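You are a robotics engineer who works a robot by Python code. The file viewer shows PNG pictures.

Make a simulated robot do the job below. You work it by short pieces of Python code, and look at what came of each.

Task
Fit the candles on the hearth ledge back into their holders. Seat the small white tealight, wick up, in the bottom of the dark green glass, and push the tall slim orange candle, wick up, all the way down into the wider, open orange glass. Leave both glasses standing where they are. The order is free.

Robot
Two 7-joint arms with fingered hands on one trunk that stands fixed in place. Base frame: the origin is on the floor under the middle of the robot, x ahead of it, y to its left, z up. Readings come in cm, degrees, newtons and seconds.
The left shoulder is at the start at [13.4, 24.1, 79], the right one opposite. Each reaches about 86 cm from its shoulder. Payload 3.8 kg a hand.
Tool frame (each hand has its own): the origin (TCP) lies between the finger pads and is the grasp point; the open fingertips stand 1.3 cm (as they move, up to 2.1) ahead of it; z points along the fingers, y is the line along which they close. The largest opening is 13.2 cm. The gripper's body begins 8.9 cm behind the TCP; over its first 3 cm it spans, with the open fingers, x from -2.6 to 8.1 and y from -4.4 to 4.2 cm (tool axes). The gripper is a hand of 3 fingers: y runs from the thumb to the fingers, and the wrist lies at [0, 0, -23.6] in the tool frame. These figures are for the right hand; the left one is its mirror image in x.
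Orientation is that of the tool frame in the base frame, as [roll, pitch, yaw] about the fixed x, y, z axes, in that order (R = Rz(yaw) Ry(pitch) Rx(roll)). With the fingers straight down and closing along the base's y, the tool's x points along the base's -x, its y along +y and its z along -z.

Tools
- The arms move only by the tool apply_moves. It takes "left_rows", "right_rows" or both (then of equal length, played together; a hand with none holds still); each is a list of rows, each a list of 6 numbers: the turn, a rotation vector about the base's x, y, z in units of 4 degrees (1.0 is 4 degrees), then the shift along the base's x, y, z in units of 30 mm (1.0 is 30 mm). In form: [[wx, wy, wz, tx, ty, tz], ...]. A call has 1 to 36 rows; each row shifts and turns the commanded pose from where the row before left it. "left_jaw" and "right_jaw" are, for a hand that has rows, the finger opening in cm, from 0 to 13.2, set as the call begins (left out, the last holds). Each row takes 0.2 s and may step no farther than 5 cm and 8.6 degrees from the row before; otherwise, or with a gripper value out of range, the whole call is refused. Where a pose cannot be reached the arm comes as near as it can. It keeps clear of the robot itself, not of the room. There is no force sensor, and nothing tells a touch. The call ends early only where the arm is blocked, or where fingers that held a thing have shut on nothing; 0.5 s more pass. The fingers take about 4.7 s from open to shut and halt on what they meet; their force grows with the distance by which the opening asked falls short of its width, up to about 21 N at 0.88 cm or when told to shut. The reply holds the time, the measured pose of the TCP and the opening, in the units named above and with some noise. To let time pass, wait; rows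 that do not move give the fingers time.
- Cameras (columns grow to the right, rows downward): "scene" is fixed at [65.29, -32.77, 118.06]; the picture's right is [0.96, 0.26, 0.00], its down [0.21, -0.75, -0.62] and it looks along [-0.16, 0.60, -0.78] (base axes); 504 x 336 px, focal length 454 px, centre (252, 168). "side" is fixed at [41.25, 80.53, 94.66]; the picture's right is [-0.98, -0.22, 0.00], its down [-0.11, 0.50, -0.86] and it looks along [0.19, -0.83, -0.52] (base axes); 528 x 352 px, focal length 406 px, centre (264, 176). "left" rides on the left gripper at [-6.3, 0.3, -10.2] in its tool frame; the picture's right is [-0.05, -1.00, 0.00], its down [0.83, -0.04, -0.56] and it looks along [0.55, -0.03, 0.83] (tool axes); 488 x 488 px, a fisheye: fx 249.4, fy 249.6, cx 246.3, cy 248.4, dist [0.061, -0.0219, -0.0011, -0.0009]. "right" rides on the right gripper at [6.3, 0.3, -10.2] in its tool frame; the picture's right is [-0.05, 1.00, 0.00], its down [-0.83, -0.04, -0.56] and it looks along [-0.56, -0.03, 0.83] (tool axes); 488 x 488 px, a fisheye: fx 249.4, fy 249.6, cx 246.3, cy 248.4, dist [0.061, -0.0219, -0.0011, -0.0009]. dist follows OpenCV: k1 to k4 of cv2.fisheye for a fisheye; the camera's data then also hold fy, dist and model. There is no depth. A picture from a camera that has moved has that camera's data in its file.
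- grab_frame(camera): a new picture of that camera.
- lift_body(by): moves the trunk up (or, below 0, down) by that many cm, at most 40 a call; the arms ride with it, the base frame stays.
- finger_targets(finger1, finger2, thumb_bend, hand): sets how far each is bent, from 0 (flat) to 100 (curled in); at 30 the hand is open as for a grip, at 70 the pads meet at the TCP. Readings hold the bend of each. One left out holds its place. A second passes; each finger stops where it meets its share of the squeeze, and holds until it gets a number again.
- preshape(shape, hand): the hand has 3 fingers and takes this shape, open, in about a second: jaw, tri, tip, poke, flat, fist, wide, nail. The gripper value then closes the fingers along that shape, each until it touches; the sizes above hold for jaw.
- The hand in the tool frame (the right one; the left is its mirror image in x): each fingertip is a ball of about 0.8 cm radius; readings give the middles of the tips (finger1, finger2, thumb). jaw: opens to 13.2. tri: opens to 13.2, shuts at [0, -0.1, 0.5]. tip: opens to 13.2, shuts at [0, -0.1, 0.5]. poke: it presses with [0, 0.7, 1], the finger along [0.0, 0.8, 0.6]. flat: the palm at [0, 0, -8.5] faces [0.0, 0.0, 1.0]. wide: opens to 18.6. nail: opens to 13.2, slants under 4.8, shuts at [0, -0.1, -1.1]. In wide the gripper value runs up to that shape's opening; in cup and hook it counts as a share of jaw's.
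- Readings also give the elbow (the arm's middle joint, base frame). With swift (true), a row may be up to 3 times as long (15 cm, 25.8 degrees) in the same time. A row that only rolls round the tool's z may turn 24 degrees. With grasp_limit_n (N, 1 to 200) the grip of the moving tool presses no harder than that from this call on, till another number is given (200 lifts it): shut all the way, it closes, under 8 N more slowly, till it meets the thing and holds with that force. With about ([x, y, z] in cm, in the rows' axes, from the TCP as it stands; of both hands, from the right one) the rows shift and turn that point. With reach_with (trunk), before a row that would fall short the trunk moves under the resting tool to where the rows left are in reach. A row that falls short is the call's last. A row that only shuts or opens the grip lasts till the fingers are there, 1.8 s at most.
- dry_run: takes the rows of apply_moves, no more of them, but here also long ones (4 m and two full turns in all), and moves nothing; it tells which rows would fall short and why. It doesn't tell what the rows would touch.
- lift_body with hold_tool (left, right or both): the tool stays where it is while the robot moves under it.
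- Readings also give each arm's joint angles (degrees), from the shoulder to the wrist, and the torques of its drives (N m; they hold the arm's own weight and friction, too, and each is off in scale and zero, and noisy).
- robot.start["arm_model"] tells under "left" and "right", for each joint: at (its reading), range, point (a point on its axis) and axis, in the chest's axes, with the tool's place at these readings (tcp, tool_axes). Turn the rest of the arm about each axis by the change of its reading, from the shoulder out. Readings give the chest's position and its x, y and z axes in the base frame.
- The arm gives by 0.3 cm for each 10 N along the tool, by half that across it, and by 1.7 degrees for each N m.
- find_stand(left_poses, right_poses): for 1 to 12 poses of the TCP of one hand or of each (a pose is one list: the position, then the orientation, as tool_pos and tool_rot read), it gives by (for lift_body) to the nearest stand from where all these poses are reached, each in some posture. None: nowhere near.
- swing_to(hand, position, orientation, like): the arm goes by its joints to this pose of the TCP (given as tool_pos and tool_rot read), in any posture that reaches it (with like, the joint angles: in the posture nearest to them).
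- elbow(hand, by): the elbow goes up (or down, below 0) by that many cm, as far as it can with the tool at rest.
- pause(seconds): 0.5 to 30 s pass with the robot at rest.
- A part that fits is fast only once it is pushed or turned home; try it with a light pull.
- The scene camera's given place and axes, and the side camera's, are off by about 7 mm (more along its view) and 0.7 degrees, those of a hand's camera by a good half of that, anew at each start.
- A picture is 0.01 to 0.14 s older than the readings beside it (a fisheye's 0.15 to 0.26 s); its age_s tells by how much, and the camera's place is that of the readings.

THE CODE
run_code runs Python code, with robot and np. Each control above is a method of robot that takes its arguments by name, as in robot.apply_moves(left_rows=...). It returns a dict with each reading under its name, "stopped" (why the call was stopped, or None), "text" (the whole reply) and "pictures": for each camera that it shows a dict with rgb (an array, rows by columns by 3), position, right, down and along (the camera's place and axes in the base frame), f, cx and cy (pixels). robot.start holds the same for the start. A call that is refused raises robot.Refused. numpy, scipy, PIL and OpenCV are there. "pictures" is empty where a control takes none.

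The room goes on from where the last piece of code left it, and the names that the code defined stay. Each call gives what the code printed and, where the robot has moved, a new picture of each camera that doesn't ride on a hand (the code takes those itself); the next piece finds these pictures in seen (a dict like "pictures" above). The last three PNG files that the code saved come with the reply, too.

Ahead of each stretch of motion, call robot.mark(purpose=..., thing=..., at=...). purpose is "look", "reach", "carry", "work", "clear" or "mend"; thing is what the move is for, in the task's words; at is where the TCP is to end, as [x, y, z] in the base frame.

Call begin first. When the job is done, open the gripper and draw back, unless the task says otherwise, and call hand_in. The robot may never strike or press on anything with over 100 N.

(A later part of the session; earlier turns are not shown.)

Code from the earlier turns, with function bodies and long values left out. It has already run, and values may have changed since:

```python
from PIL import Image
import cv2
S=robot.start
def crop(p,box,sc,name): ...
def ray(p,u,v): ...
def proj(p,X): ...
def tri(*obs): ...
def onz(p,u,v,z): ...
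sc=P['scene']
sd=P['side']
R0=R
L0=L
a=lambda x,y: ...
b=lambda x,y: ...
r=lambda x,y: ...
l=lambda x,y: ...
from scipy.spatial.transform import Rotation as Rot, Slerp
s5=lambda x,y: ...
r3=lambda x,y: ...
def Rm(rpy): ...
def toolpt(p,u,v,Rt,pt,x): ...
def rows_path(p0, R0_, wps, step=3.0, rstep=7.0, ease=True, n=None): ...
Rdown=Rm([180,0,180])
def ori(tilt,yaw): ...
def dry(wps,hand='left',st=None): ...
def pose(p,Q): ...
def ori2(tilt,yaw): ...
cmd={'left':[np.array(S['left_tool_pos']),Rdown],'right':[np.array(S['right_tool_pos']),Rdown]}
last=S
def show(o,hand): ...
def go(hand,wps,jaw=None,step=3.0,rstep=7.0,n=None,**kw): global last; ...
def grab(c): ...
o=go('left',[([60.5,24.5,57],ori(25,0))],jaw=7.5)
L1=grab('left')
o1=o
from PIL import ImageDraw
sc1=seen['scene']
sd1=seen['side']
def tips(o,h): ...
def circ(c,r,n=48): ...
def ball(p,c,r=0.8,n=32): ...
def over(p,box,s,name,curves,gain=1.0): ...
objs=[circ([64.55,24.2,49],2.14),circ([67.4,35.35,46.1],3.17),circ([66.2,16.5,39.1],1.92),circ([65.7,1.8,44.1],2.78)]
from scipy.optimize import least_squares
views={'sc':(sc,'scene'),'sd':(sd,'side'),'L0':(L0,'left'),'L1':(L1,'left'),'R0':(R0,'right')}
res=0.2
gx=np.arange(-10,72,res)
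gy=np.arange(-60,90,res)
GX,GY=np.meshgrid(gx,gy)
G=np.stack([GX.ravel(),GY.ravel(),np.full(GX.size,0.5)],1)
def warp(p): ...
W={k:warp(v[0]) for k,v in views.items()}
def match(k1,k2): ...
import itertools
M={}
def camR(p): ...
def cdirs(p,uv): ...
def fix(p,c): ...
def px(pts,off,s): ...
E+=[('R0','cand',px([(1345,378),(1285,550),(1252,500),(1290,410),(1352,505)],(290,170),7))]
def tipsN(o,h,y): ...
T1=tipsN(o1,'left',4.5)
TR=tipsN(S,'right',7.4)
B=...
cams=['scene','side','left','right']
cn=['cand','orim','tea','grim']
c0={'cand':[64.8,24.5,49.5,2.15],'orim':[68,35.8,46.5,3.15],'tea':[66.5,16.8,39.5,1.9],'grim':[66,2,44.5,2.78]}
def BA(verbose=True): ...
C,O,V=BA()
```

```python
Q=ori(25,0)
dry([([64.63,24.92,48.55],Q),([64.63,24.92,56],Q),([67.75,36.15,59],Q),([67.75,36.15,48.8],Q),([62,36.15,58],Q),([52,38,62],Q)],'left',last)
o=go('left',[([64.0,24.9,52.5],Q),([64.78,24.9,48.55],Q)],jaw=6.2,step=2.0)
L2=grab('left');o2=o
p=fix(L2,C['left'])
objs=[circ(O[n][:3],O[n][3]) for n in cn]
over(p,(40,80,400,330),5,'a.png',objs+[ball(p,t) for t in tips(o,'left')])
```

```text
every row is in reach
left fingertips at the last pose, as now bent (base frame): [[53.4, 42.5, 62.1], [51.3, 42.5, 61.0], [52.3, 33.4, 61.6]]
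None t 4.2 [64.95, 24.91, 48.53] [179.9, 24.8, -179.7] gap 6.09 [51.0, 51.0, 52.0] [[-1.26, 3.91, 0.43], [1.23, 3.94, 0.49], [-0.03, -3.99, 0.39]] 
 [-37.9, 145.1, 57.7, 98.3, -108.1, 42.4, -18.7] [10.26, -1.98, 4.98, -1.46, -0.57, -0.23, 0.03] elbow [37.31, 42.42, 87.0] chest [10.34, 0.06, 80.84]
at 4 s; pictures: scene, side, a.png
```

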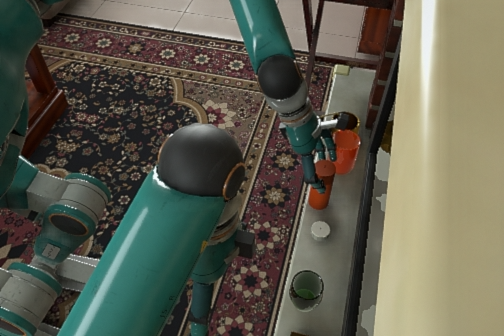

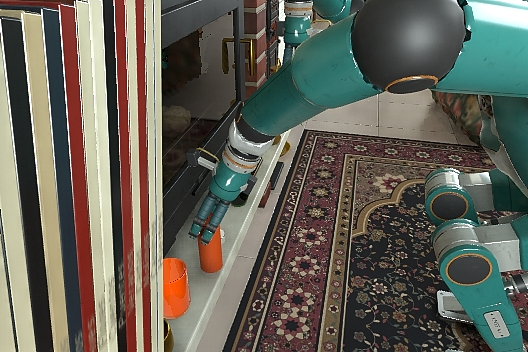

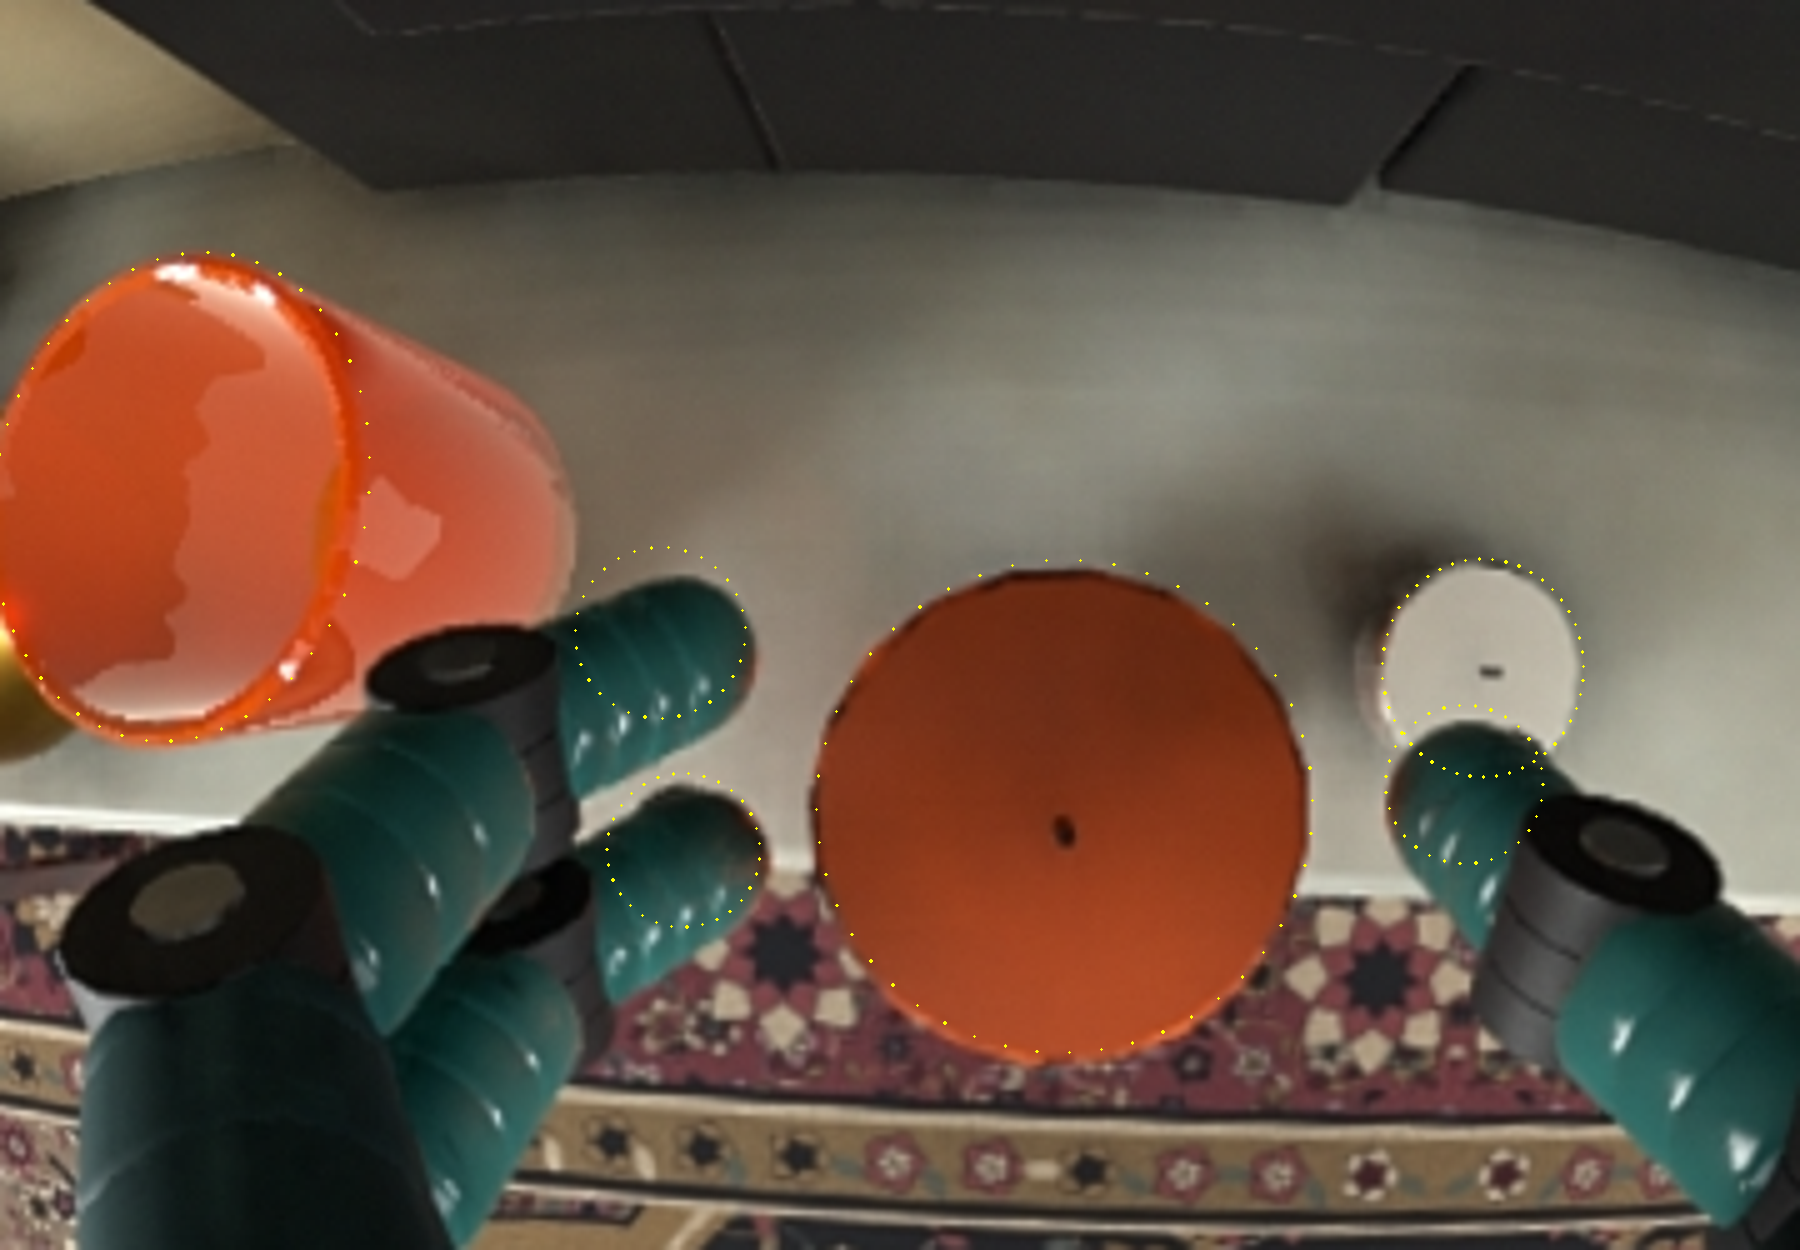

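```python
def addview(k,p,c):
    views[k]=(p,c);W[k]=warp(p)
    for k2 in ('L0','R0','sd'):
        m=match(k,k2)
        if len(m)>2:M[k,k2]=m
addview('L2',L2,'left')
E+=[('L2','cand',px([(1060,571),(1308,810),(812,805),(1050,1066),(1238,645),(880,645),(1235,985),(885,990)],(40,80),5))]
E+=[('L2','orim',px([(205,254),(360,470),(160,748),(320,320),(300,665),(40,350),(30,660)],(40,80),5))]
E+=[('L2','tea',px([(1480,563),(1582,665),(1384,665)],(40,80),5))]
C,O,V=BA(False)
robot.mark(purpose='reach',thing='tall slim orange candle',at=[64.55,24.9,48.55])
o=go('left',[([64.5,24.9,48.55],Q)],jaw=0,n=1,grasp_limit_n=16)
L3=grab('left');o3=o
over(fix(L3,C['left']),(40,80,400,330),5,'a.png',[circ(O[n][:3],O[n][3]) for n in cn])
```

```text
scene [ 0.27 -0.13  0.01  0.53  0.21  0.49]
side [ 0.4  -0.12 -0.6  -0.07 -0.65 -0.24]
left [-0.3  -0.06  0.35 -0.    0.13 -0.09]
right [-0.18 -0.25  0.55  0.13  0.02 -0.04]
cand [64.81 24.99 49.51  2.16]
orim [67.94 36.21 46.53  3.08]
tea [66.43 17.34 39.61  1.86]
grim [66.06  2.61 44.53  2.76]
candb [64.81 24.99 38.03  2.16]
rug z 0.26338920605823457
None t 4.9 [64.52, 24.87, 48.52] [179.9, 24.8, -179.7] gap 4.61 [56.0, 56.0, 56.0] [[-1.09, 3.14, 0.53], [1.29, 3.14, 0.52], [-0.03, -3.26, 0.41]] 
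 [-37.7, 144.8, 57.5, 99.1, -108.7, 42.5, -17.9] [10.25, -2.16, 5.13, -1.23, -0.43, -0.19, -0.03] elbow [37.59, 42.26, 86.96] chest [10.36, 0.06, 80.83]
at 5 s; pictures: scene, side, a.png
```

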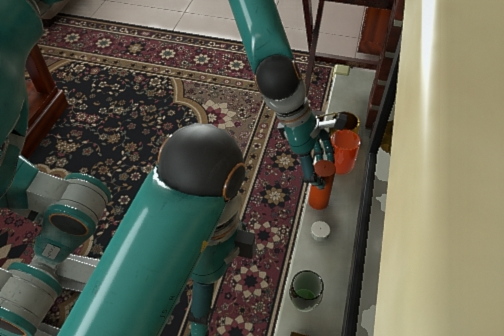

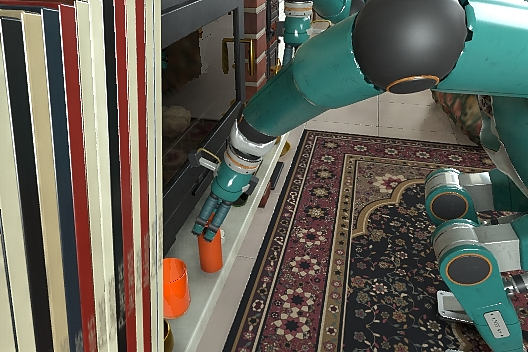

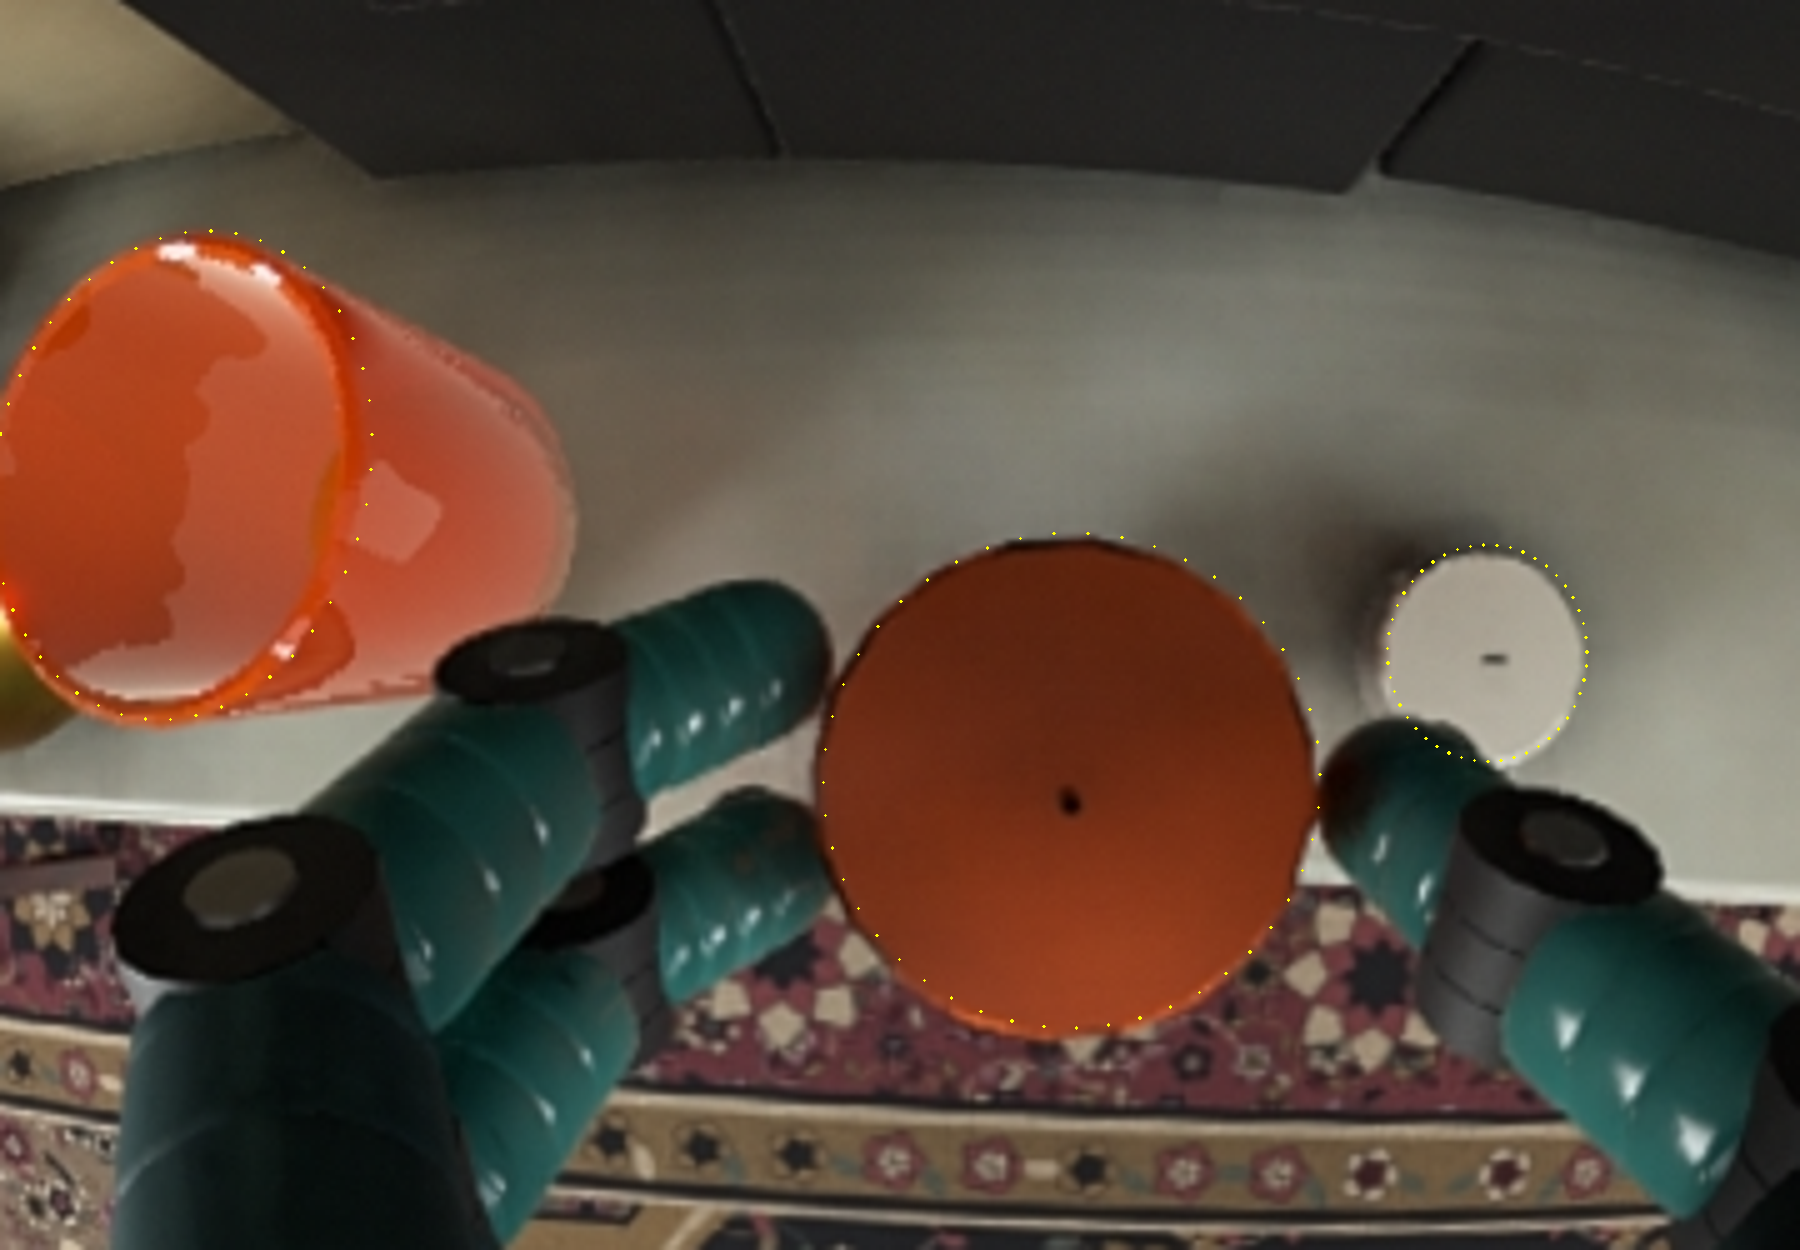

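```python
o=robot.apply_moves(left_rows=[[0]*6]);last=o;show(o,'left')
L3=grab('left');o3=o
over(fix(L3,C['left']),(40,80,400,330),5,'a.png',[circ(O[n][:3],O[n][3]) for n in cn])
over(fix(grab('side'),C['side']),(155,165,265,325),8,'c.png',[circ(O[n][:3],O[n][3]) for n in O]+[ball(sd1,t) for t in tips(o,'left')],1.2)
```

```text
None t 5.8 [64.5, 24.88, 48.47] [179.8, 24.8, -179.7] gap 3.73 [58.0, 59.0, 59.0] [[-1.13, 2.66, 0.5], [1.25, 2.69, 0.53], [0.06, -2.59, 0.38]] 
 [-37.8, 144.8, 57.5, 99.0, -108.7, 42.5, -18.0] [10.47, -1.82, 5.73, -1.55, -0.54, -0.23, -0.02] elbow [37.2, 42.3, 86.89] chest [10.36, 0.06, 80.83]
at 6 s; pictures: scene, side, a.png, c.png
```

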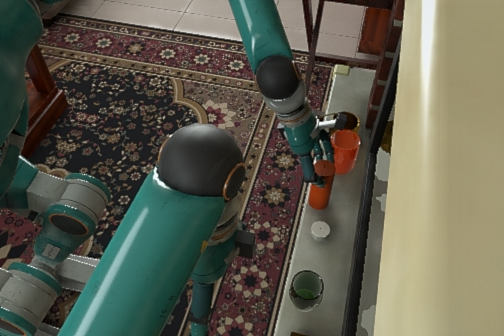

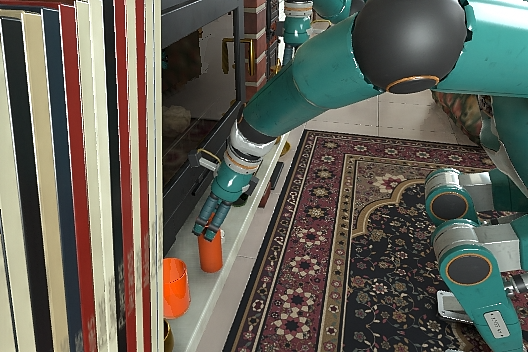

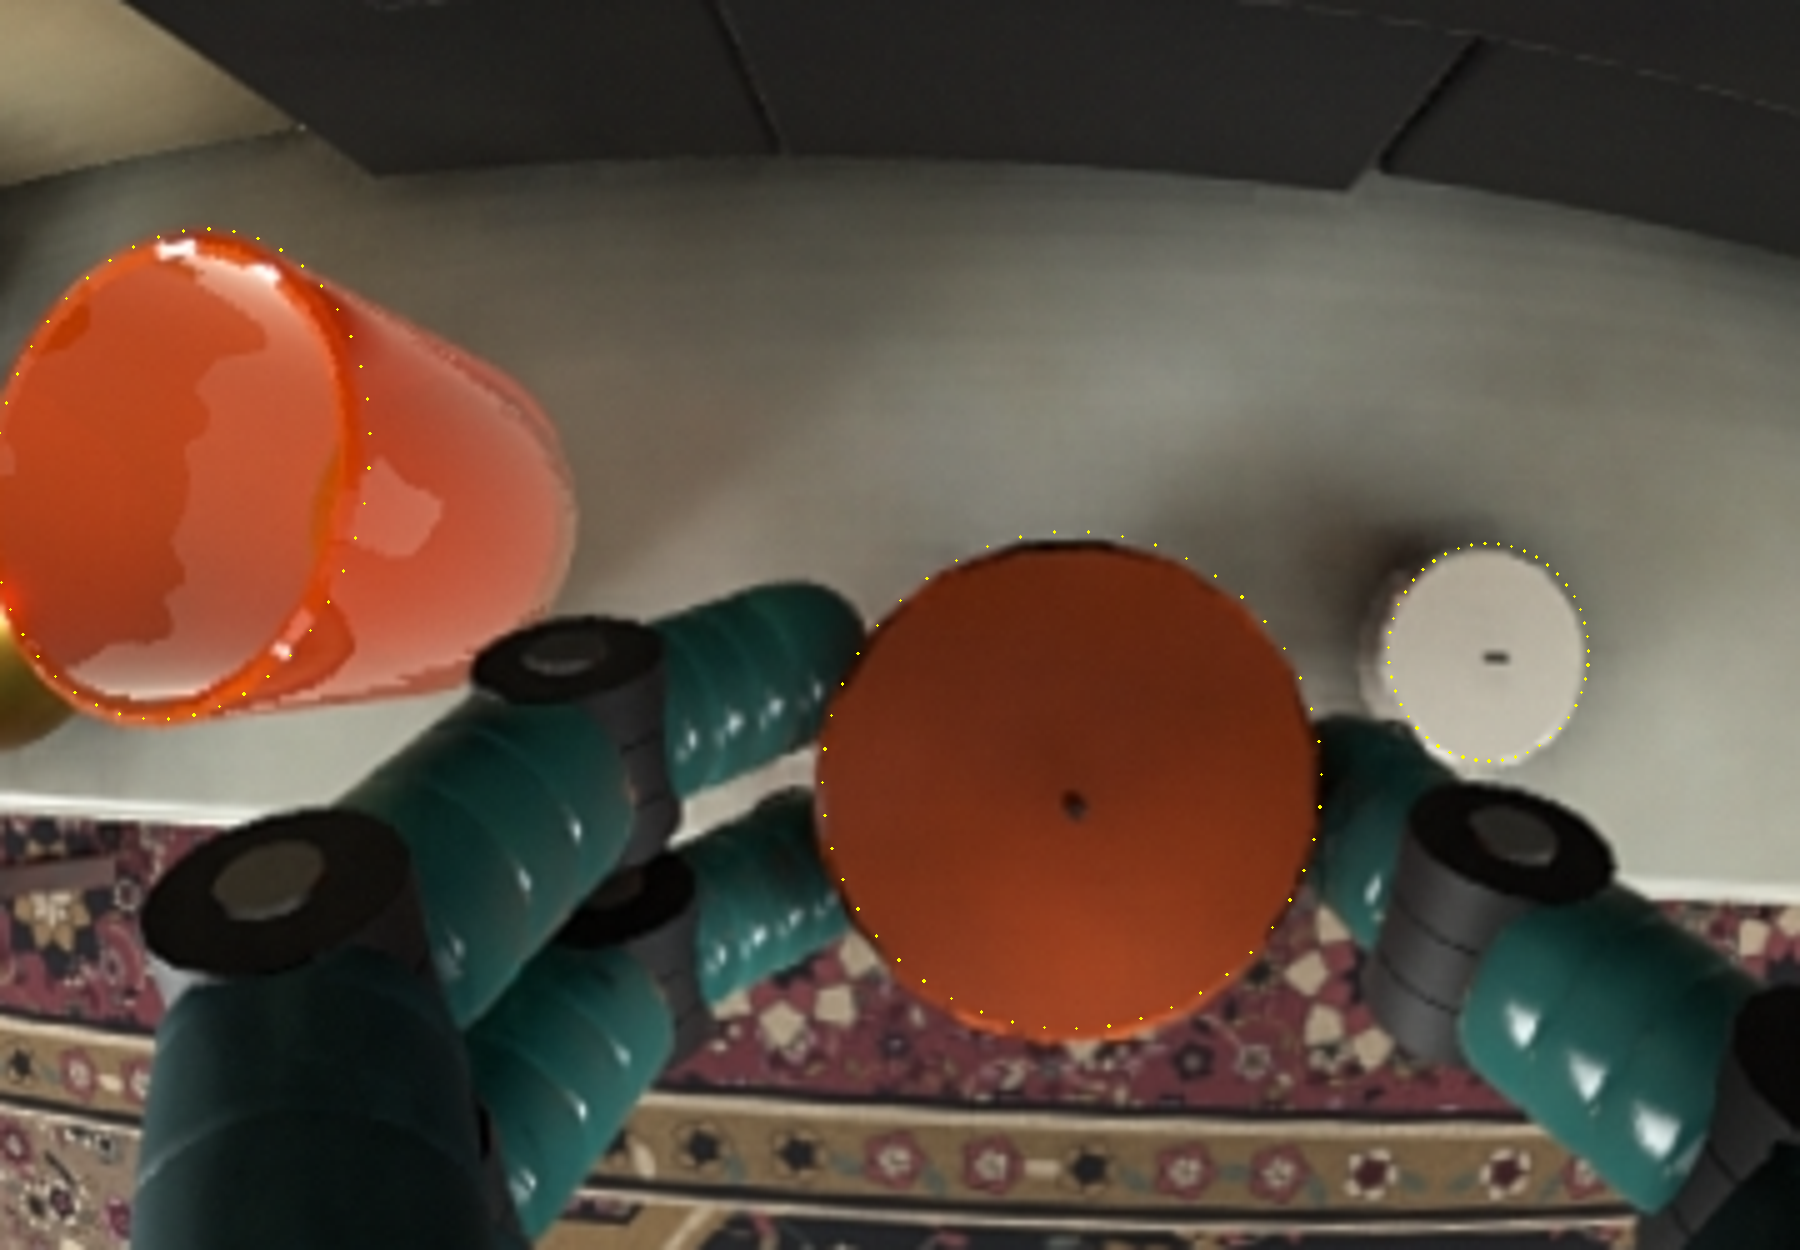

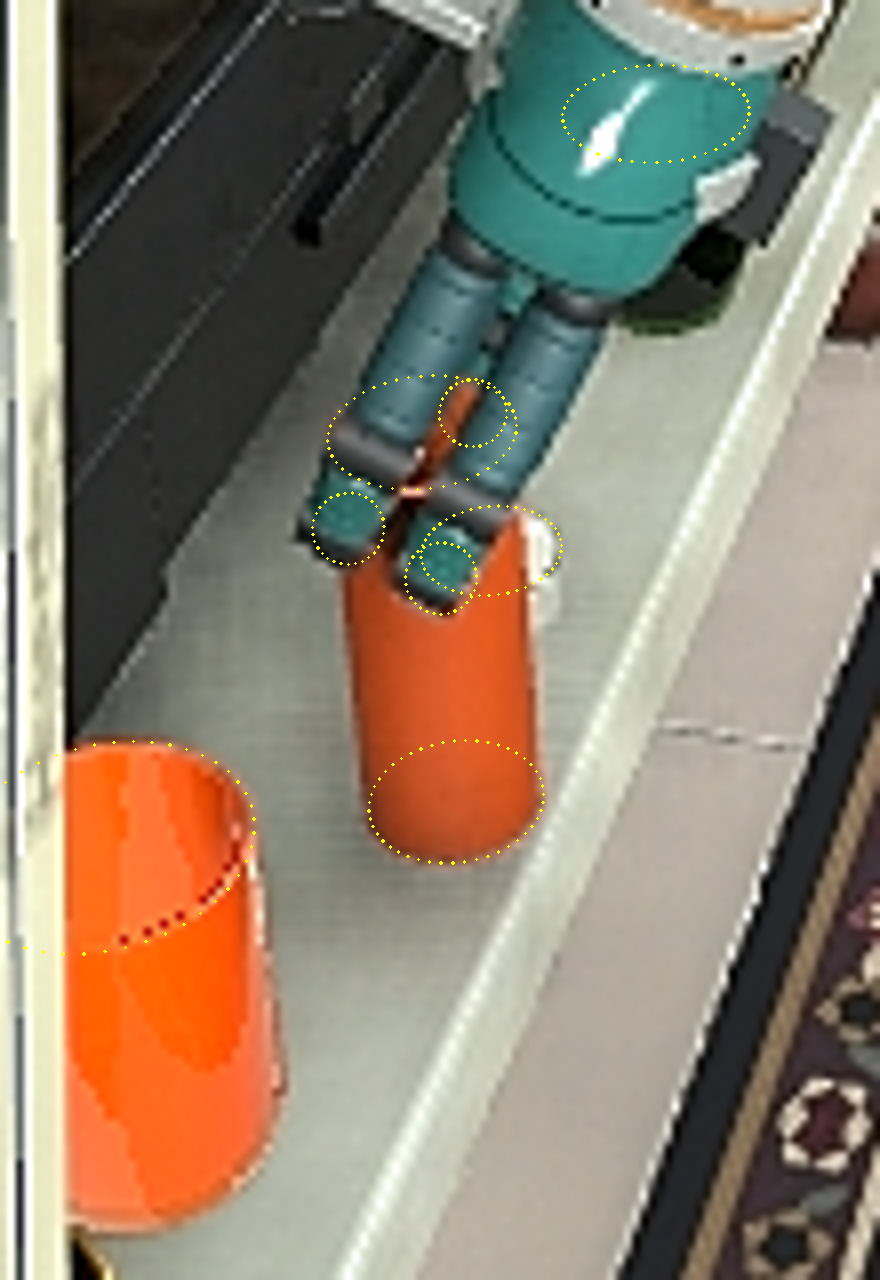

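```python
def fitzr(obs,cxy,x0):
    def f(x): return [np.linalg.norm((lambda o_,d:(o_+d*(x[0]-o_[2])/d[2]))(*ray(p,*q))[:2]-cxy)-x[1] for p,U in obs for q in U]
    s=least_squares(f,x0);return s.x.round(2),np.round(s.fun,2)
print('floor',fitzr([(V['L1'],px([(390,226),(330,250),(295,290),(283,340),(292,385)],(90,100),6)),(V['L2'],px([(313,530),(330,470),(315,580)],(40,80),5))],O['orim'][:2],[39,2.5]))
robot.mark(purpose='carry',thing='tall slim orange candle',at=[67.67,36.15,49.0])
o=go('left',[([64.5,25.2,53.5],Q),([65.2,28.3,58.6],Q),([66.8,33.2,59.4],Q),([67.67,36.15,58.6],Q)],step=2.0)
L4=grab('left');o4=o
def cview(o,extra=[]):
    d=np.array(o['left_tool_pos'])-np.array(o3['left_tool_pos'])
    cs=[circ(O['cand'][:3]+d,2.17),circ(O['candb'][:3]+d,2.17),circ(O['orim'][:3],3.08)]+extra
    over(fix(grab('left'),C['left']),(130,130,380,330),5,'a.png',cs)
    over(fix(grab('scene'),C['scene']),(310,80,390,190),9,'b.png',cs,1.4)
    over(fix(grab('side'),C['side']),(145,180,235,325),8,'c.png',cs,1.1)
cview(o)
```

```text
floor (array([38.86,  2.28]), array([ 0.04,  0.02,  0.04, -0.01, -0.06, -0.04,  0.03, -0.01]))
None t 8.5 [67.57, 36.27, 58.67] [180.0, 25.0, -179.8] gap 3.78 [58.0, 59.0, 59.0] [[-1.13, 2.66, 0.5], [1.25, 2.69, 0.53], [0.06, -2.59, 0.38]] 
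 [-28.4, 130.5, 59.3, 90.8, -87.7, 49.4, -51.6] [10.19, -0.52, 6.4, -1.84, -0.61, -0.47, 0.03] elbow [31.58, 47.86, 89.27] chest [10.37, 0.06, 80.84]
at 8 s; pictures: scene, side, a.png, b.png, c.png
```

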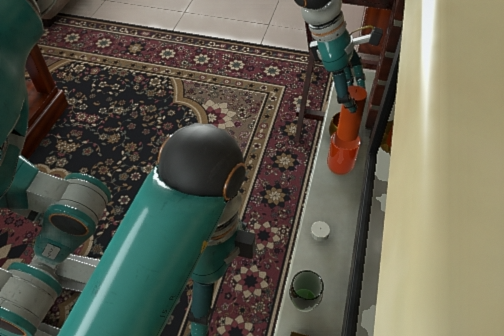

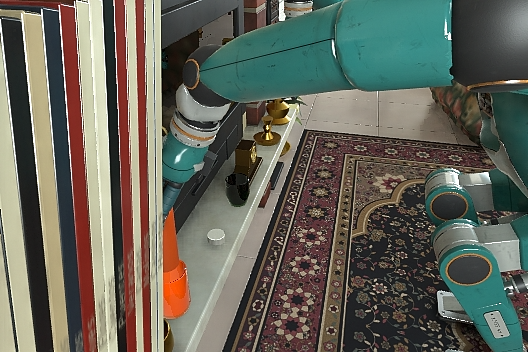

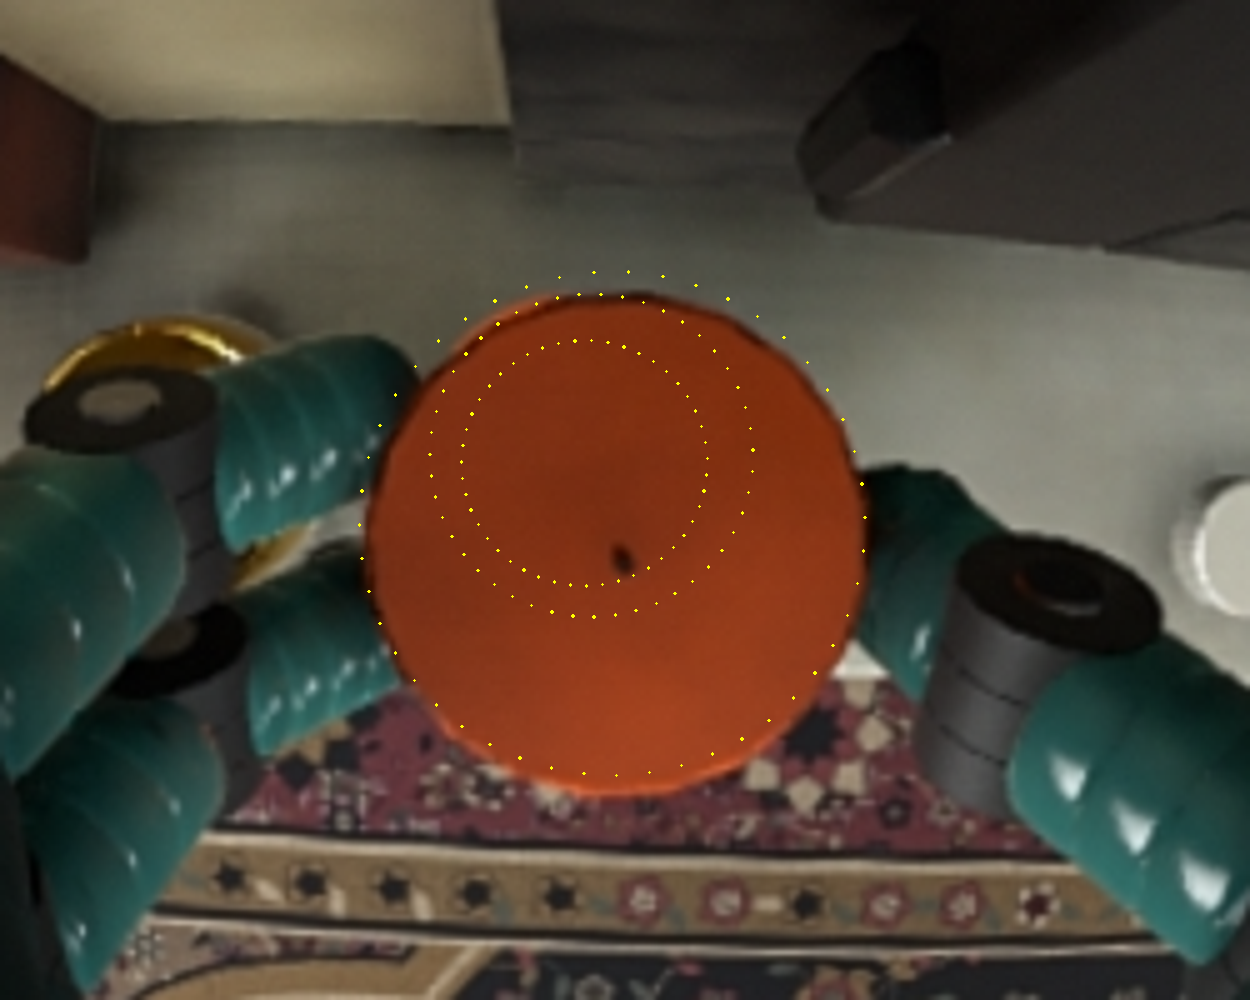

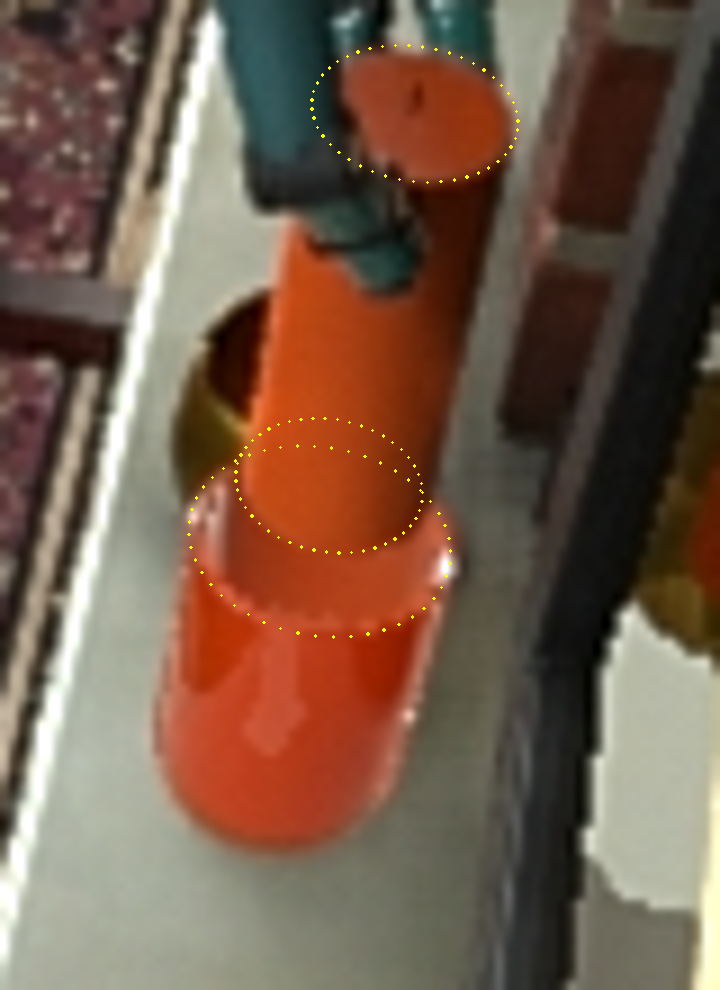

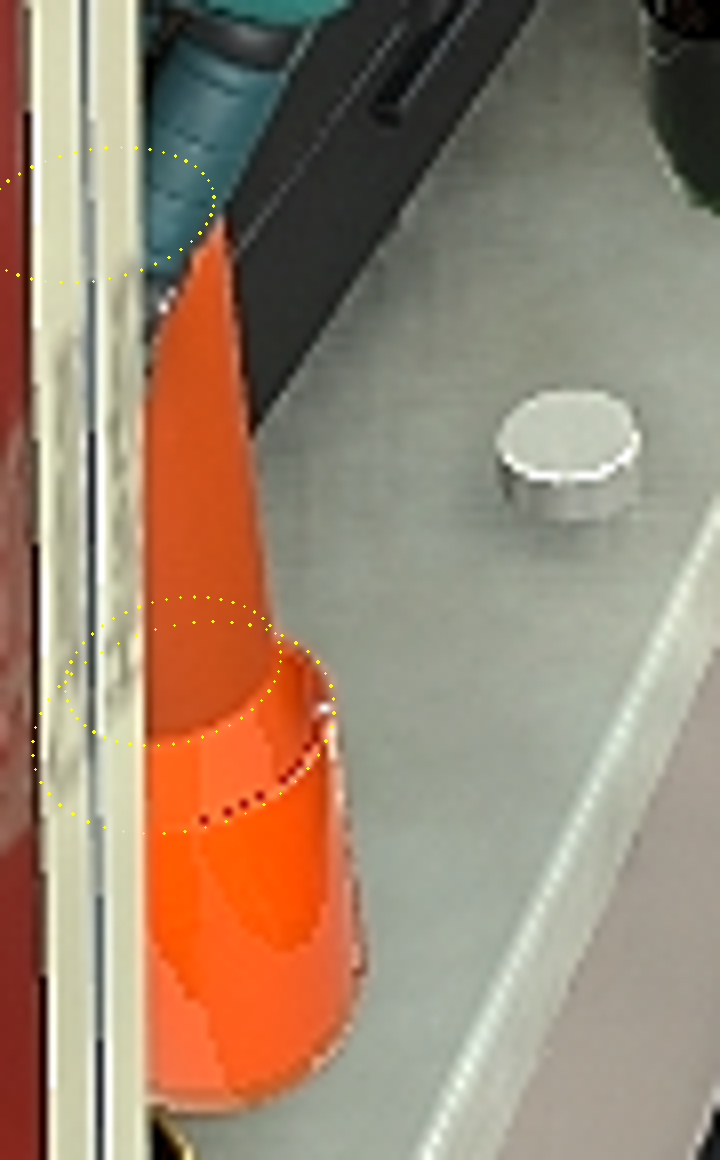

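```python
sd4=seen['side']
o=go('left',[([67.63,36.08,55.5],Q),([67.63,36.1,49.7],Q)],step=1.3)
o5=o;cview(o)
```

```text
None t 10.5 [67.8, 36.09, 49.63] [180.0, 25.0, -179.8] gap 3.73 [58.0, 59.0, 59.0] [[-1.13, 2.66, 0.5], [1.25, 2.69, 0.53], [0.06, -2.59, 0.38]] 
 [-38.9, 136.4, 55.9, 87.3, -92.9, 36.5, -45.4] [10.05, -2.07, 5.71, -1.75, -0.39, -0.42, -0.02] elbow [34.51, 46.1, 86.45] chest [10.35, 0.03, 80.79]
at 11 s; pictures: scene, side, a.png, b.png, c.png
```

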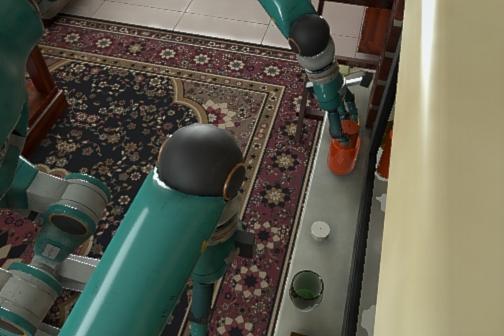

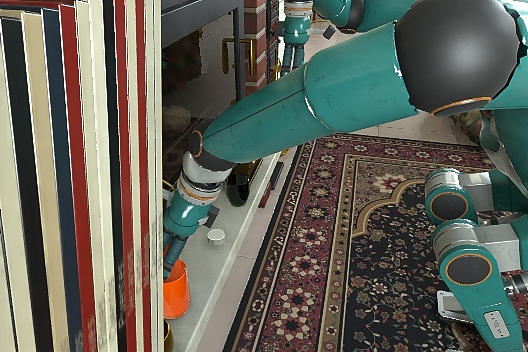

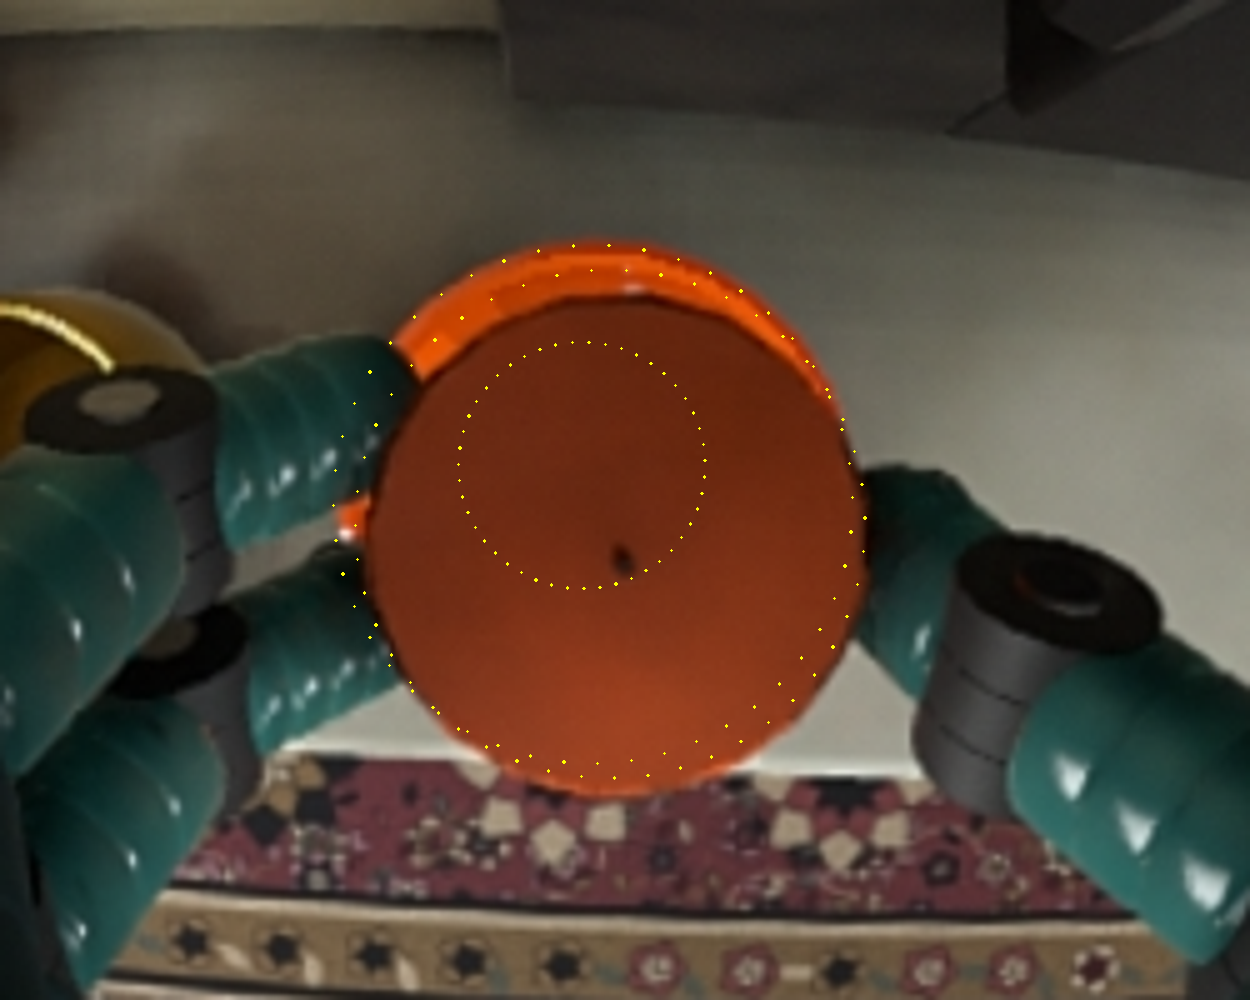

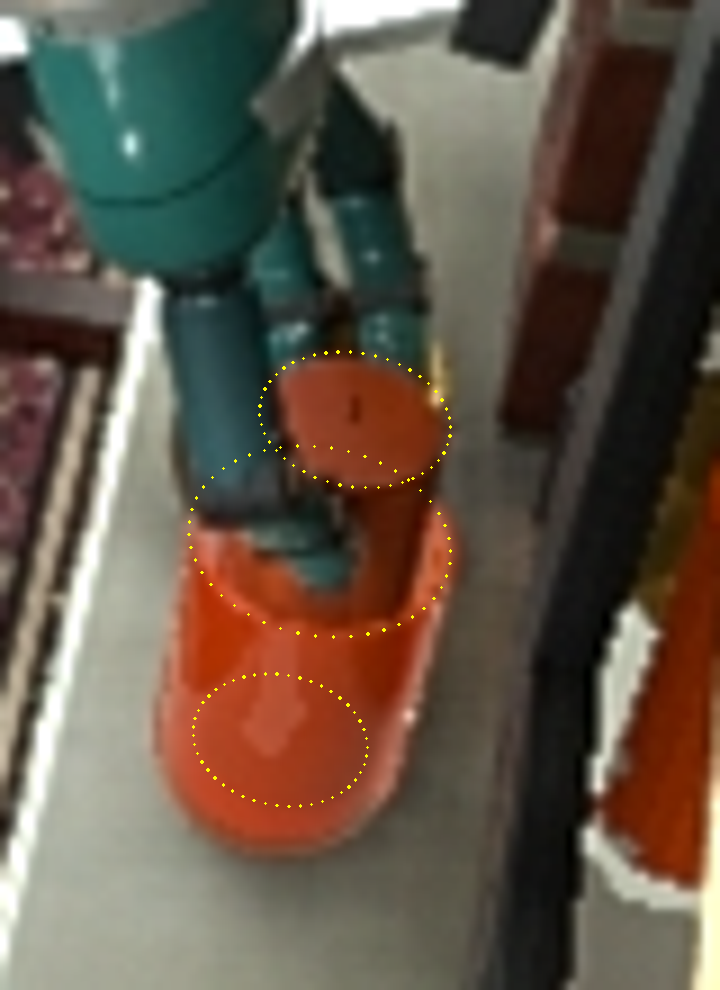

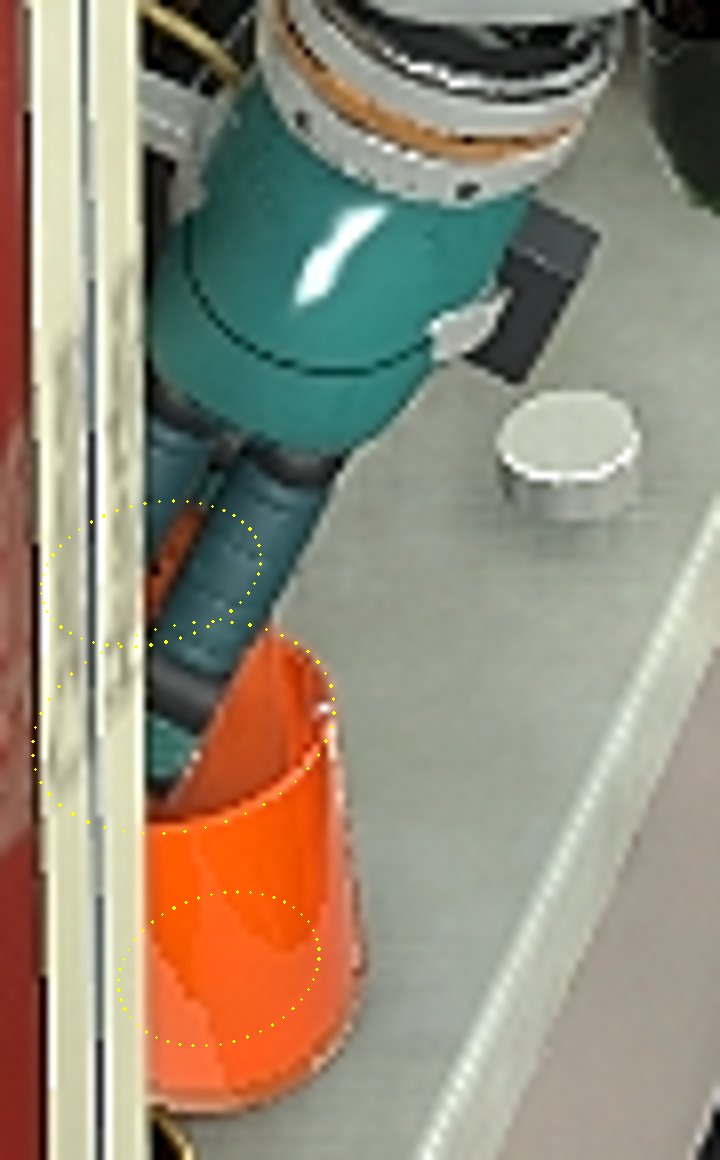

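```python
robot.mark(purpose='work',thing='tall slim orange candle',at=[67.6,36.1,48.9])
o=go('left',[([67.52,36.12,48.9],Q)],n=3)
o6=o;cview(o)
```

```text
None t 11.3 [67.48, 35.95, 48.79] [180.0, 25.1, -179.8] gap 3.73 [58.0, 59.0, 59.0] [[-1.13, 2.66, 0.5], [1.25, 2.69, 0.53], [0.06, -2.59, 0.38]] 
 [-39.5, 136.7, 55.4, 87.5, -93.8, 35.4, -44.4] [9.45, -1.95, 4.99, -1.45, -0.38, -0.24, -0.02] elbow [34.16, 45.96, 86.39] chest [10.35, 0.03, 80.8]
at 11 s; pictures: scene, side, a.png, b.png, c.png
```

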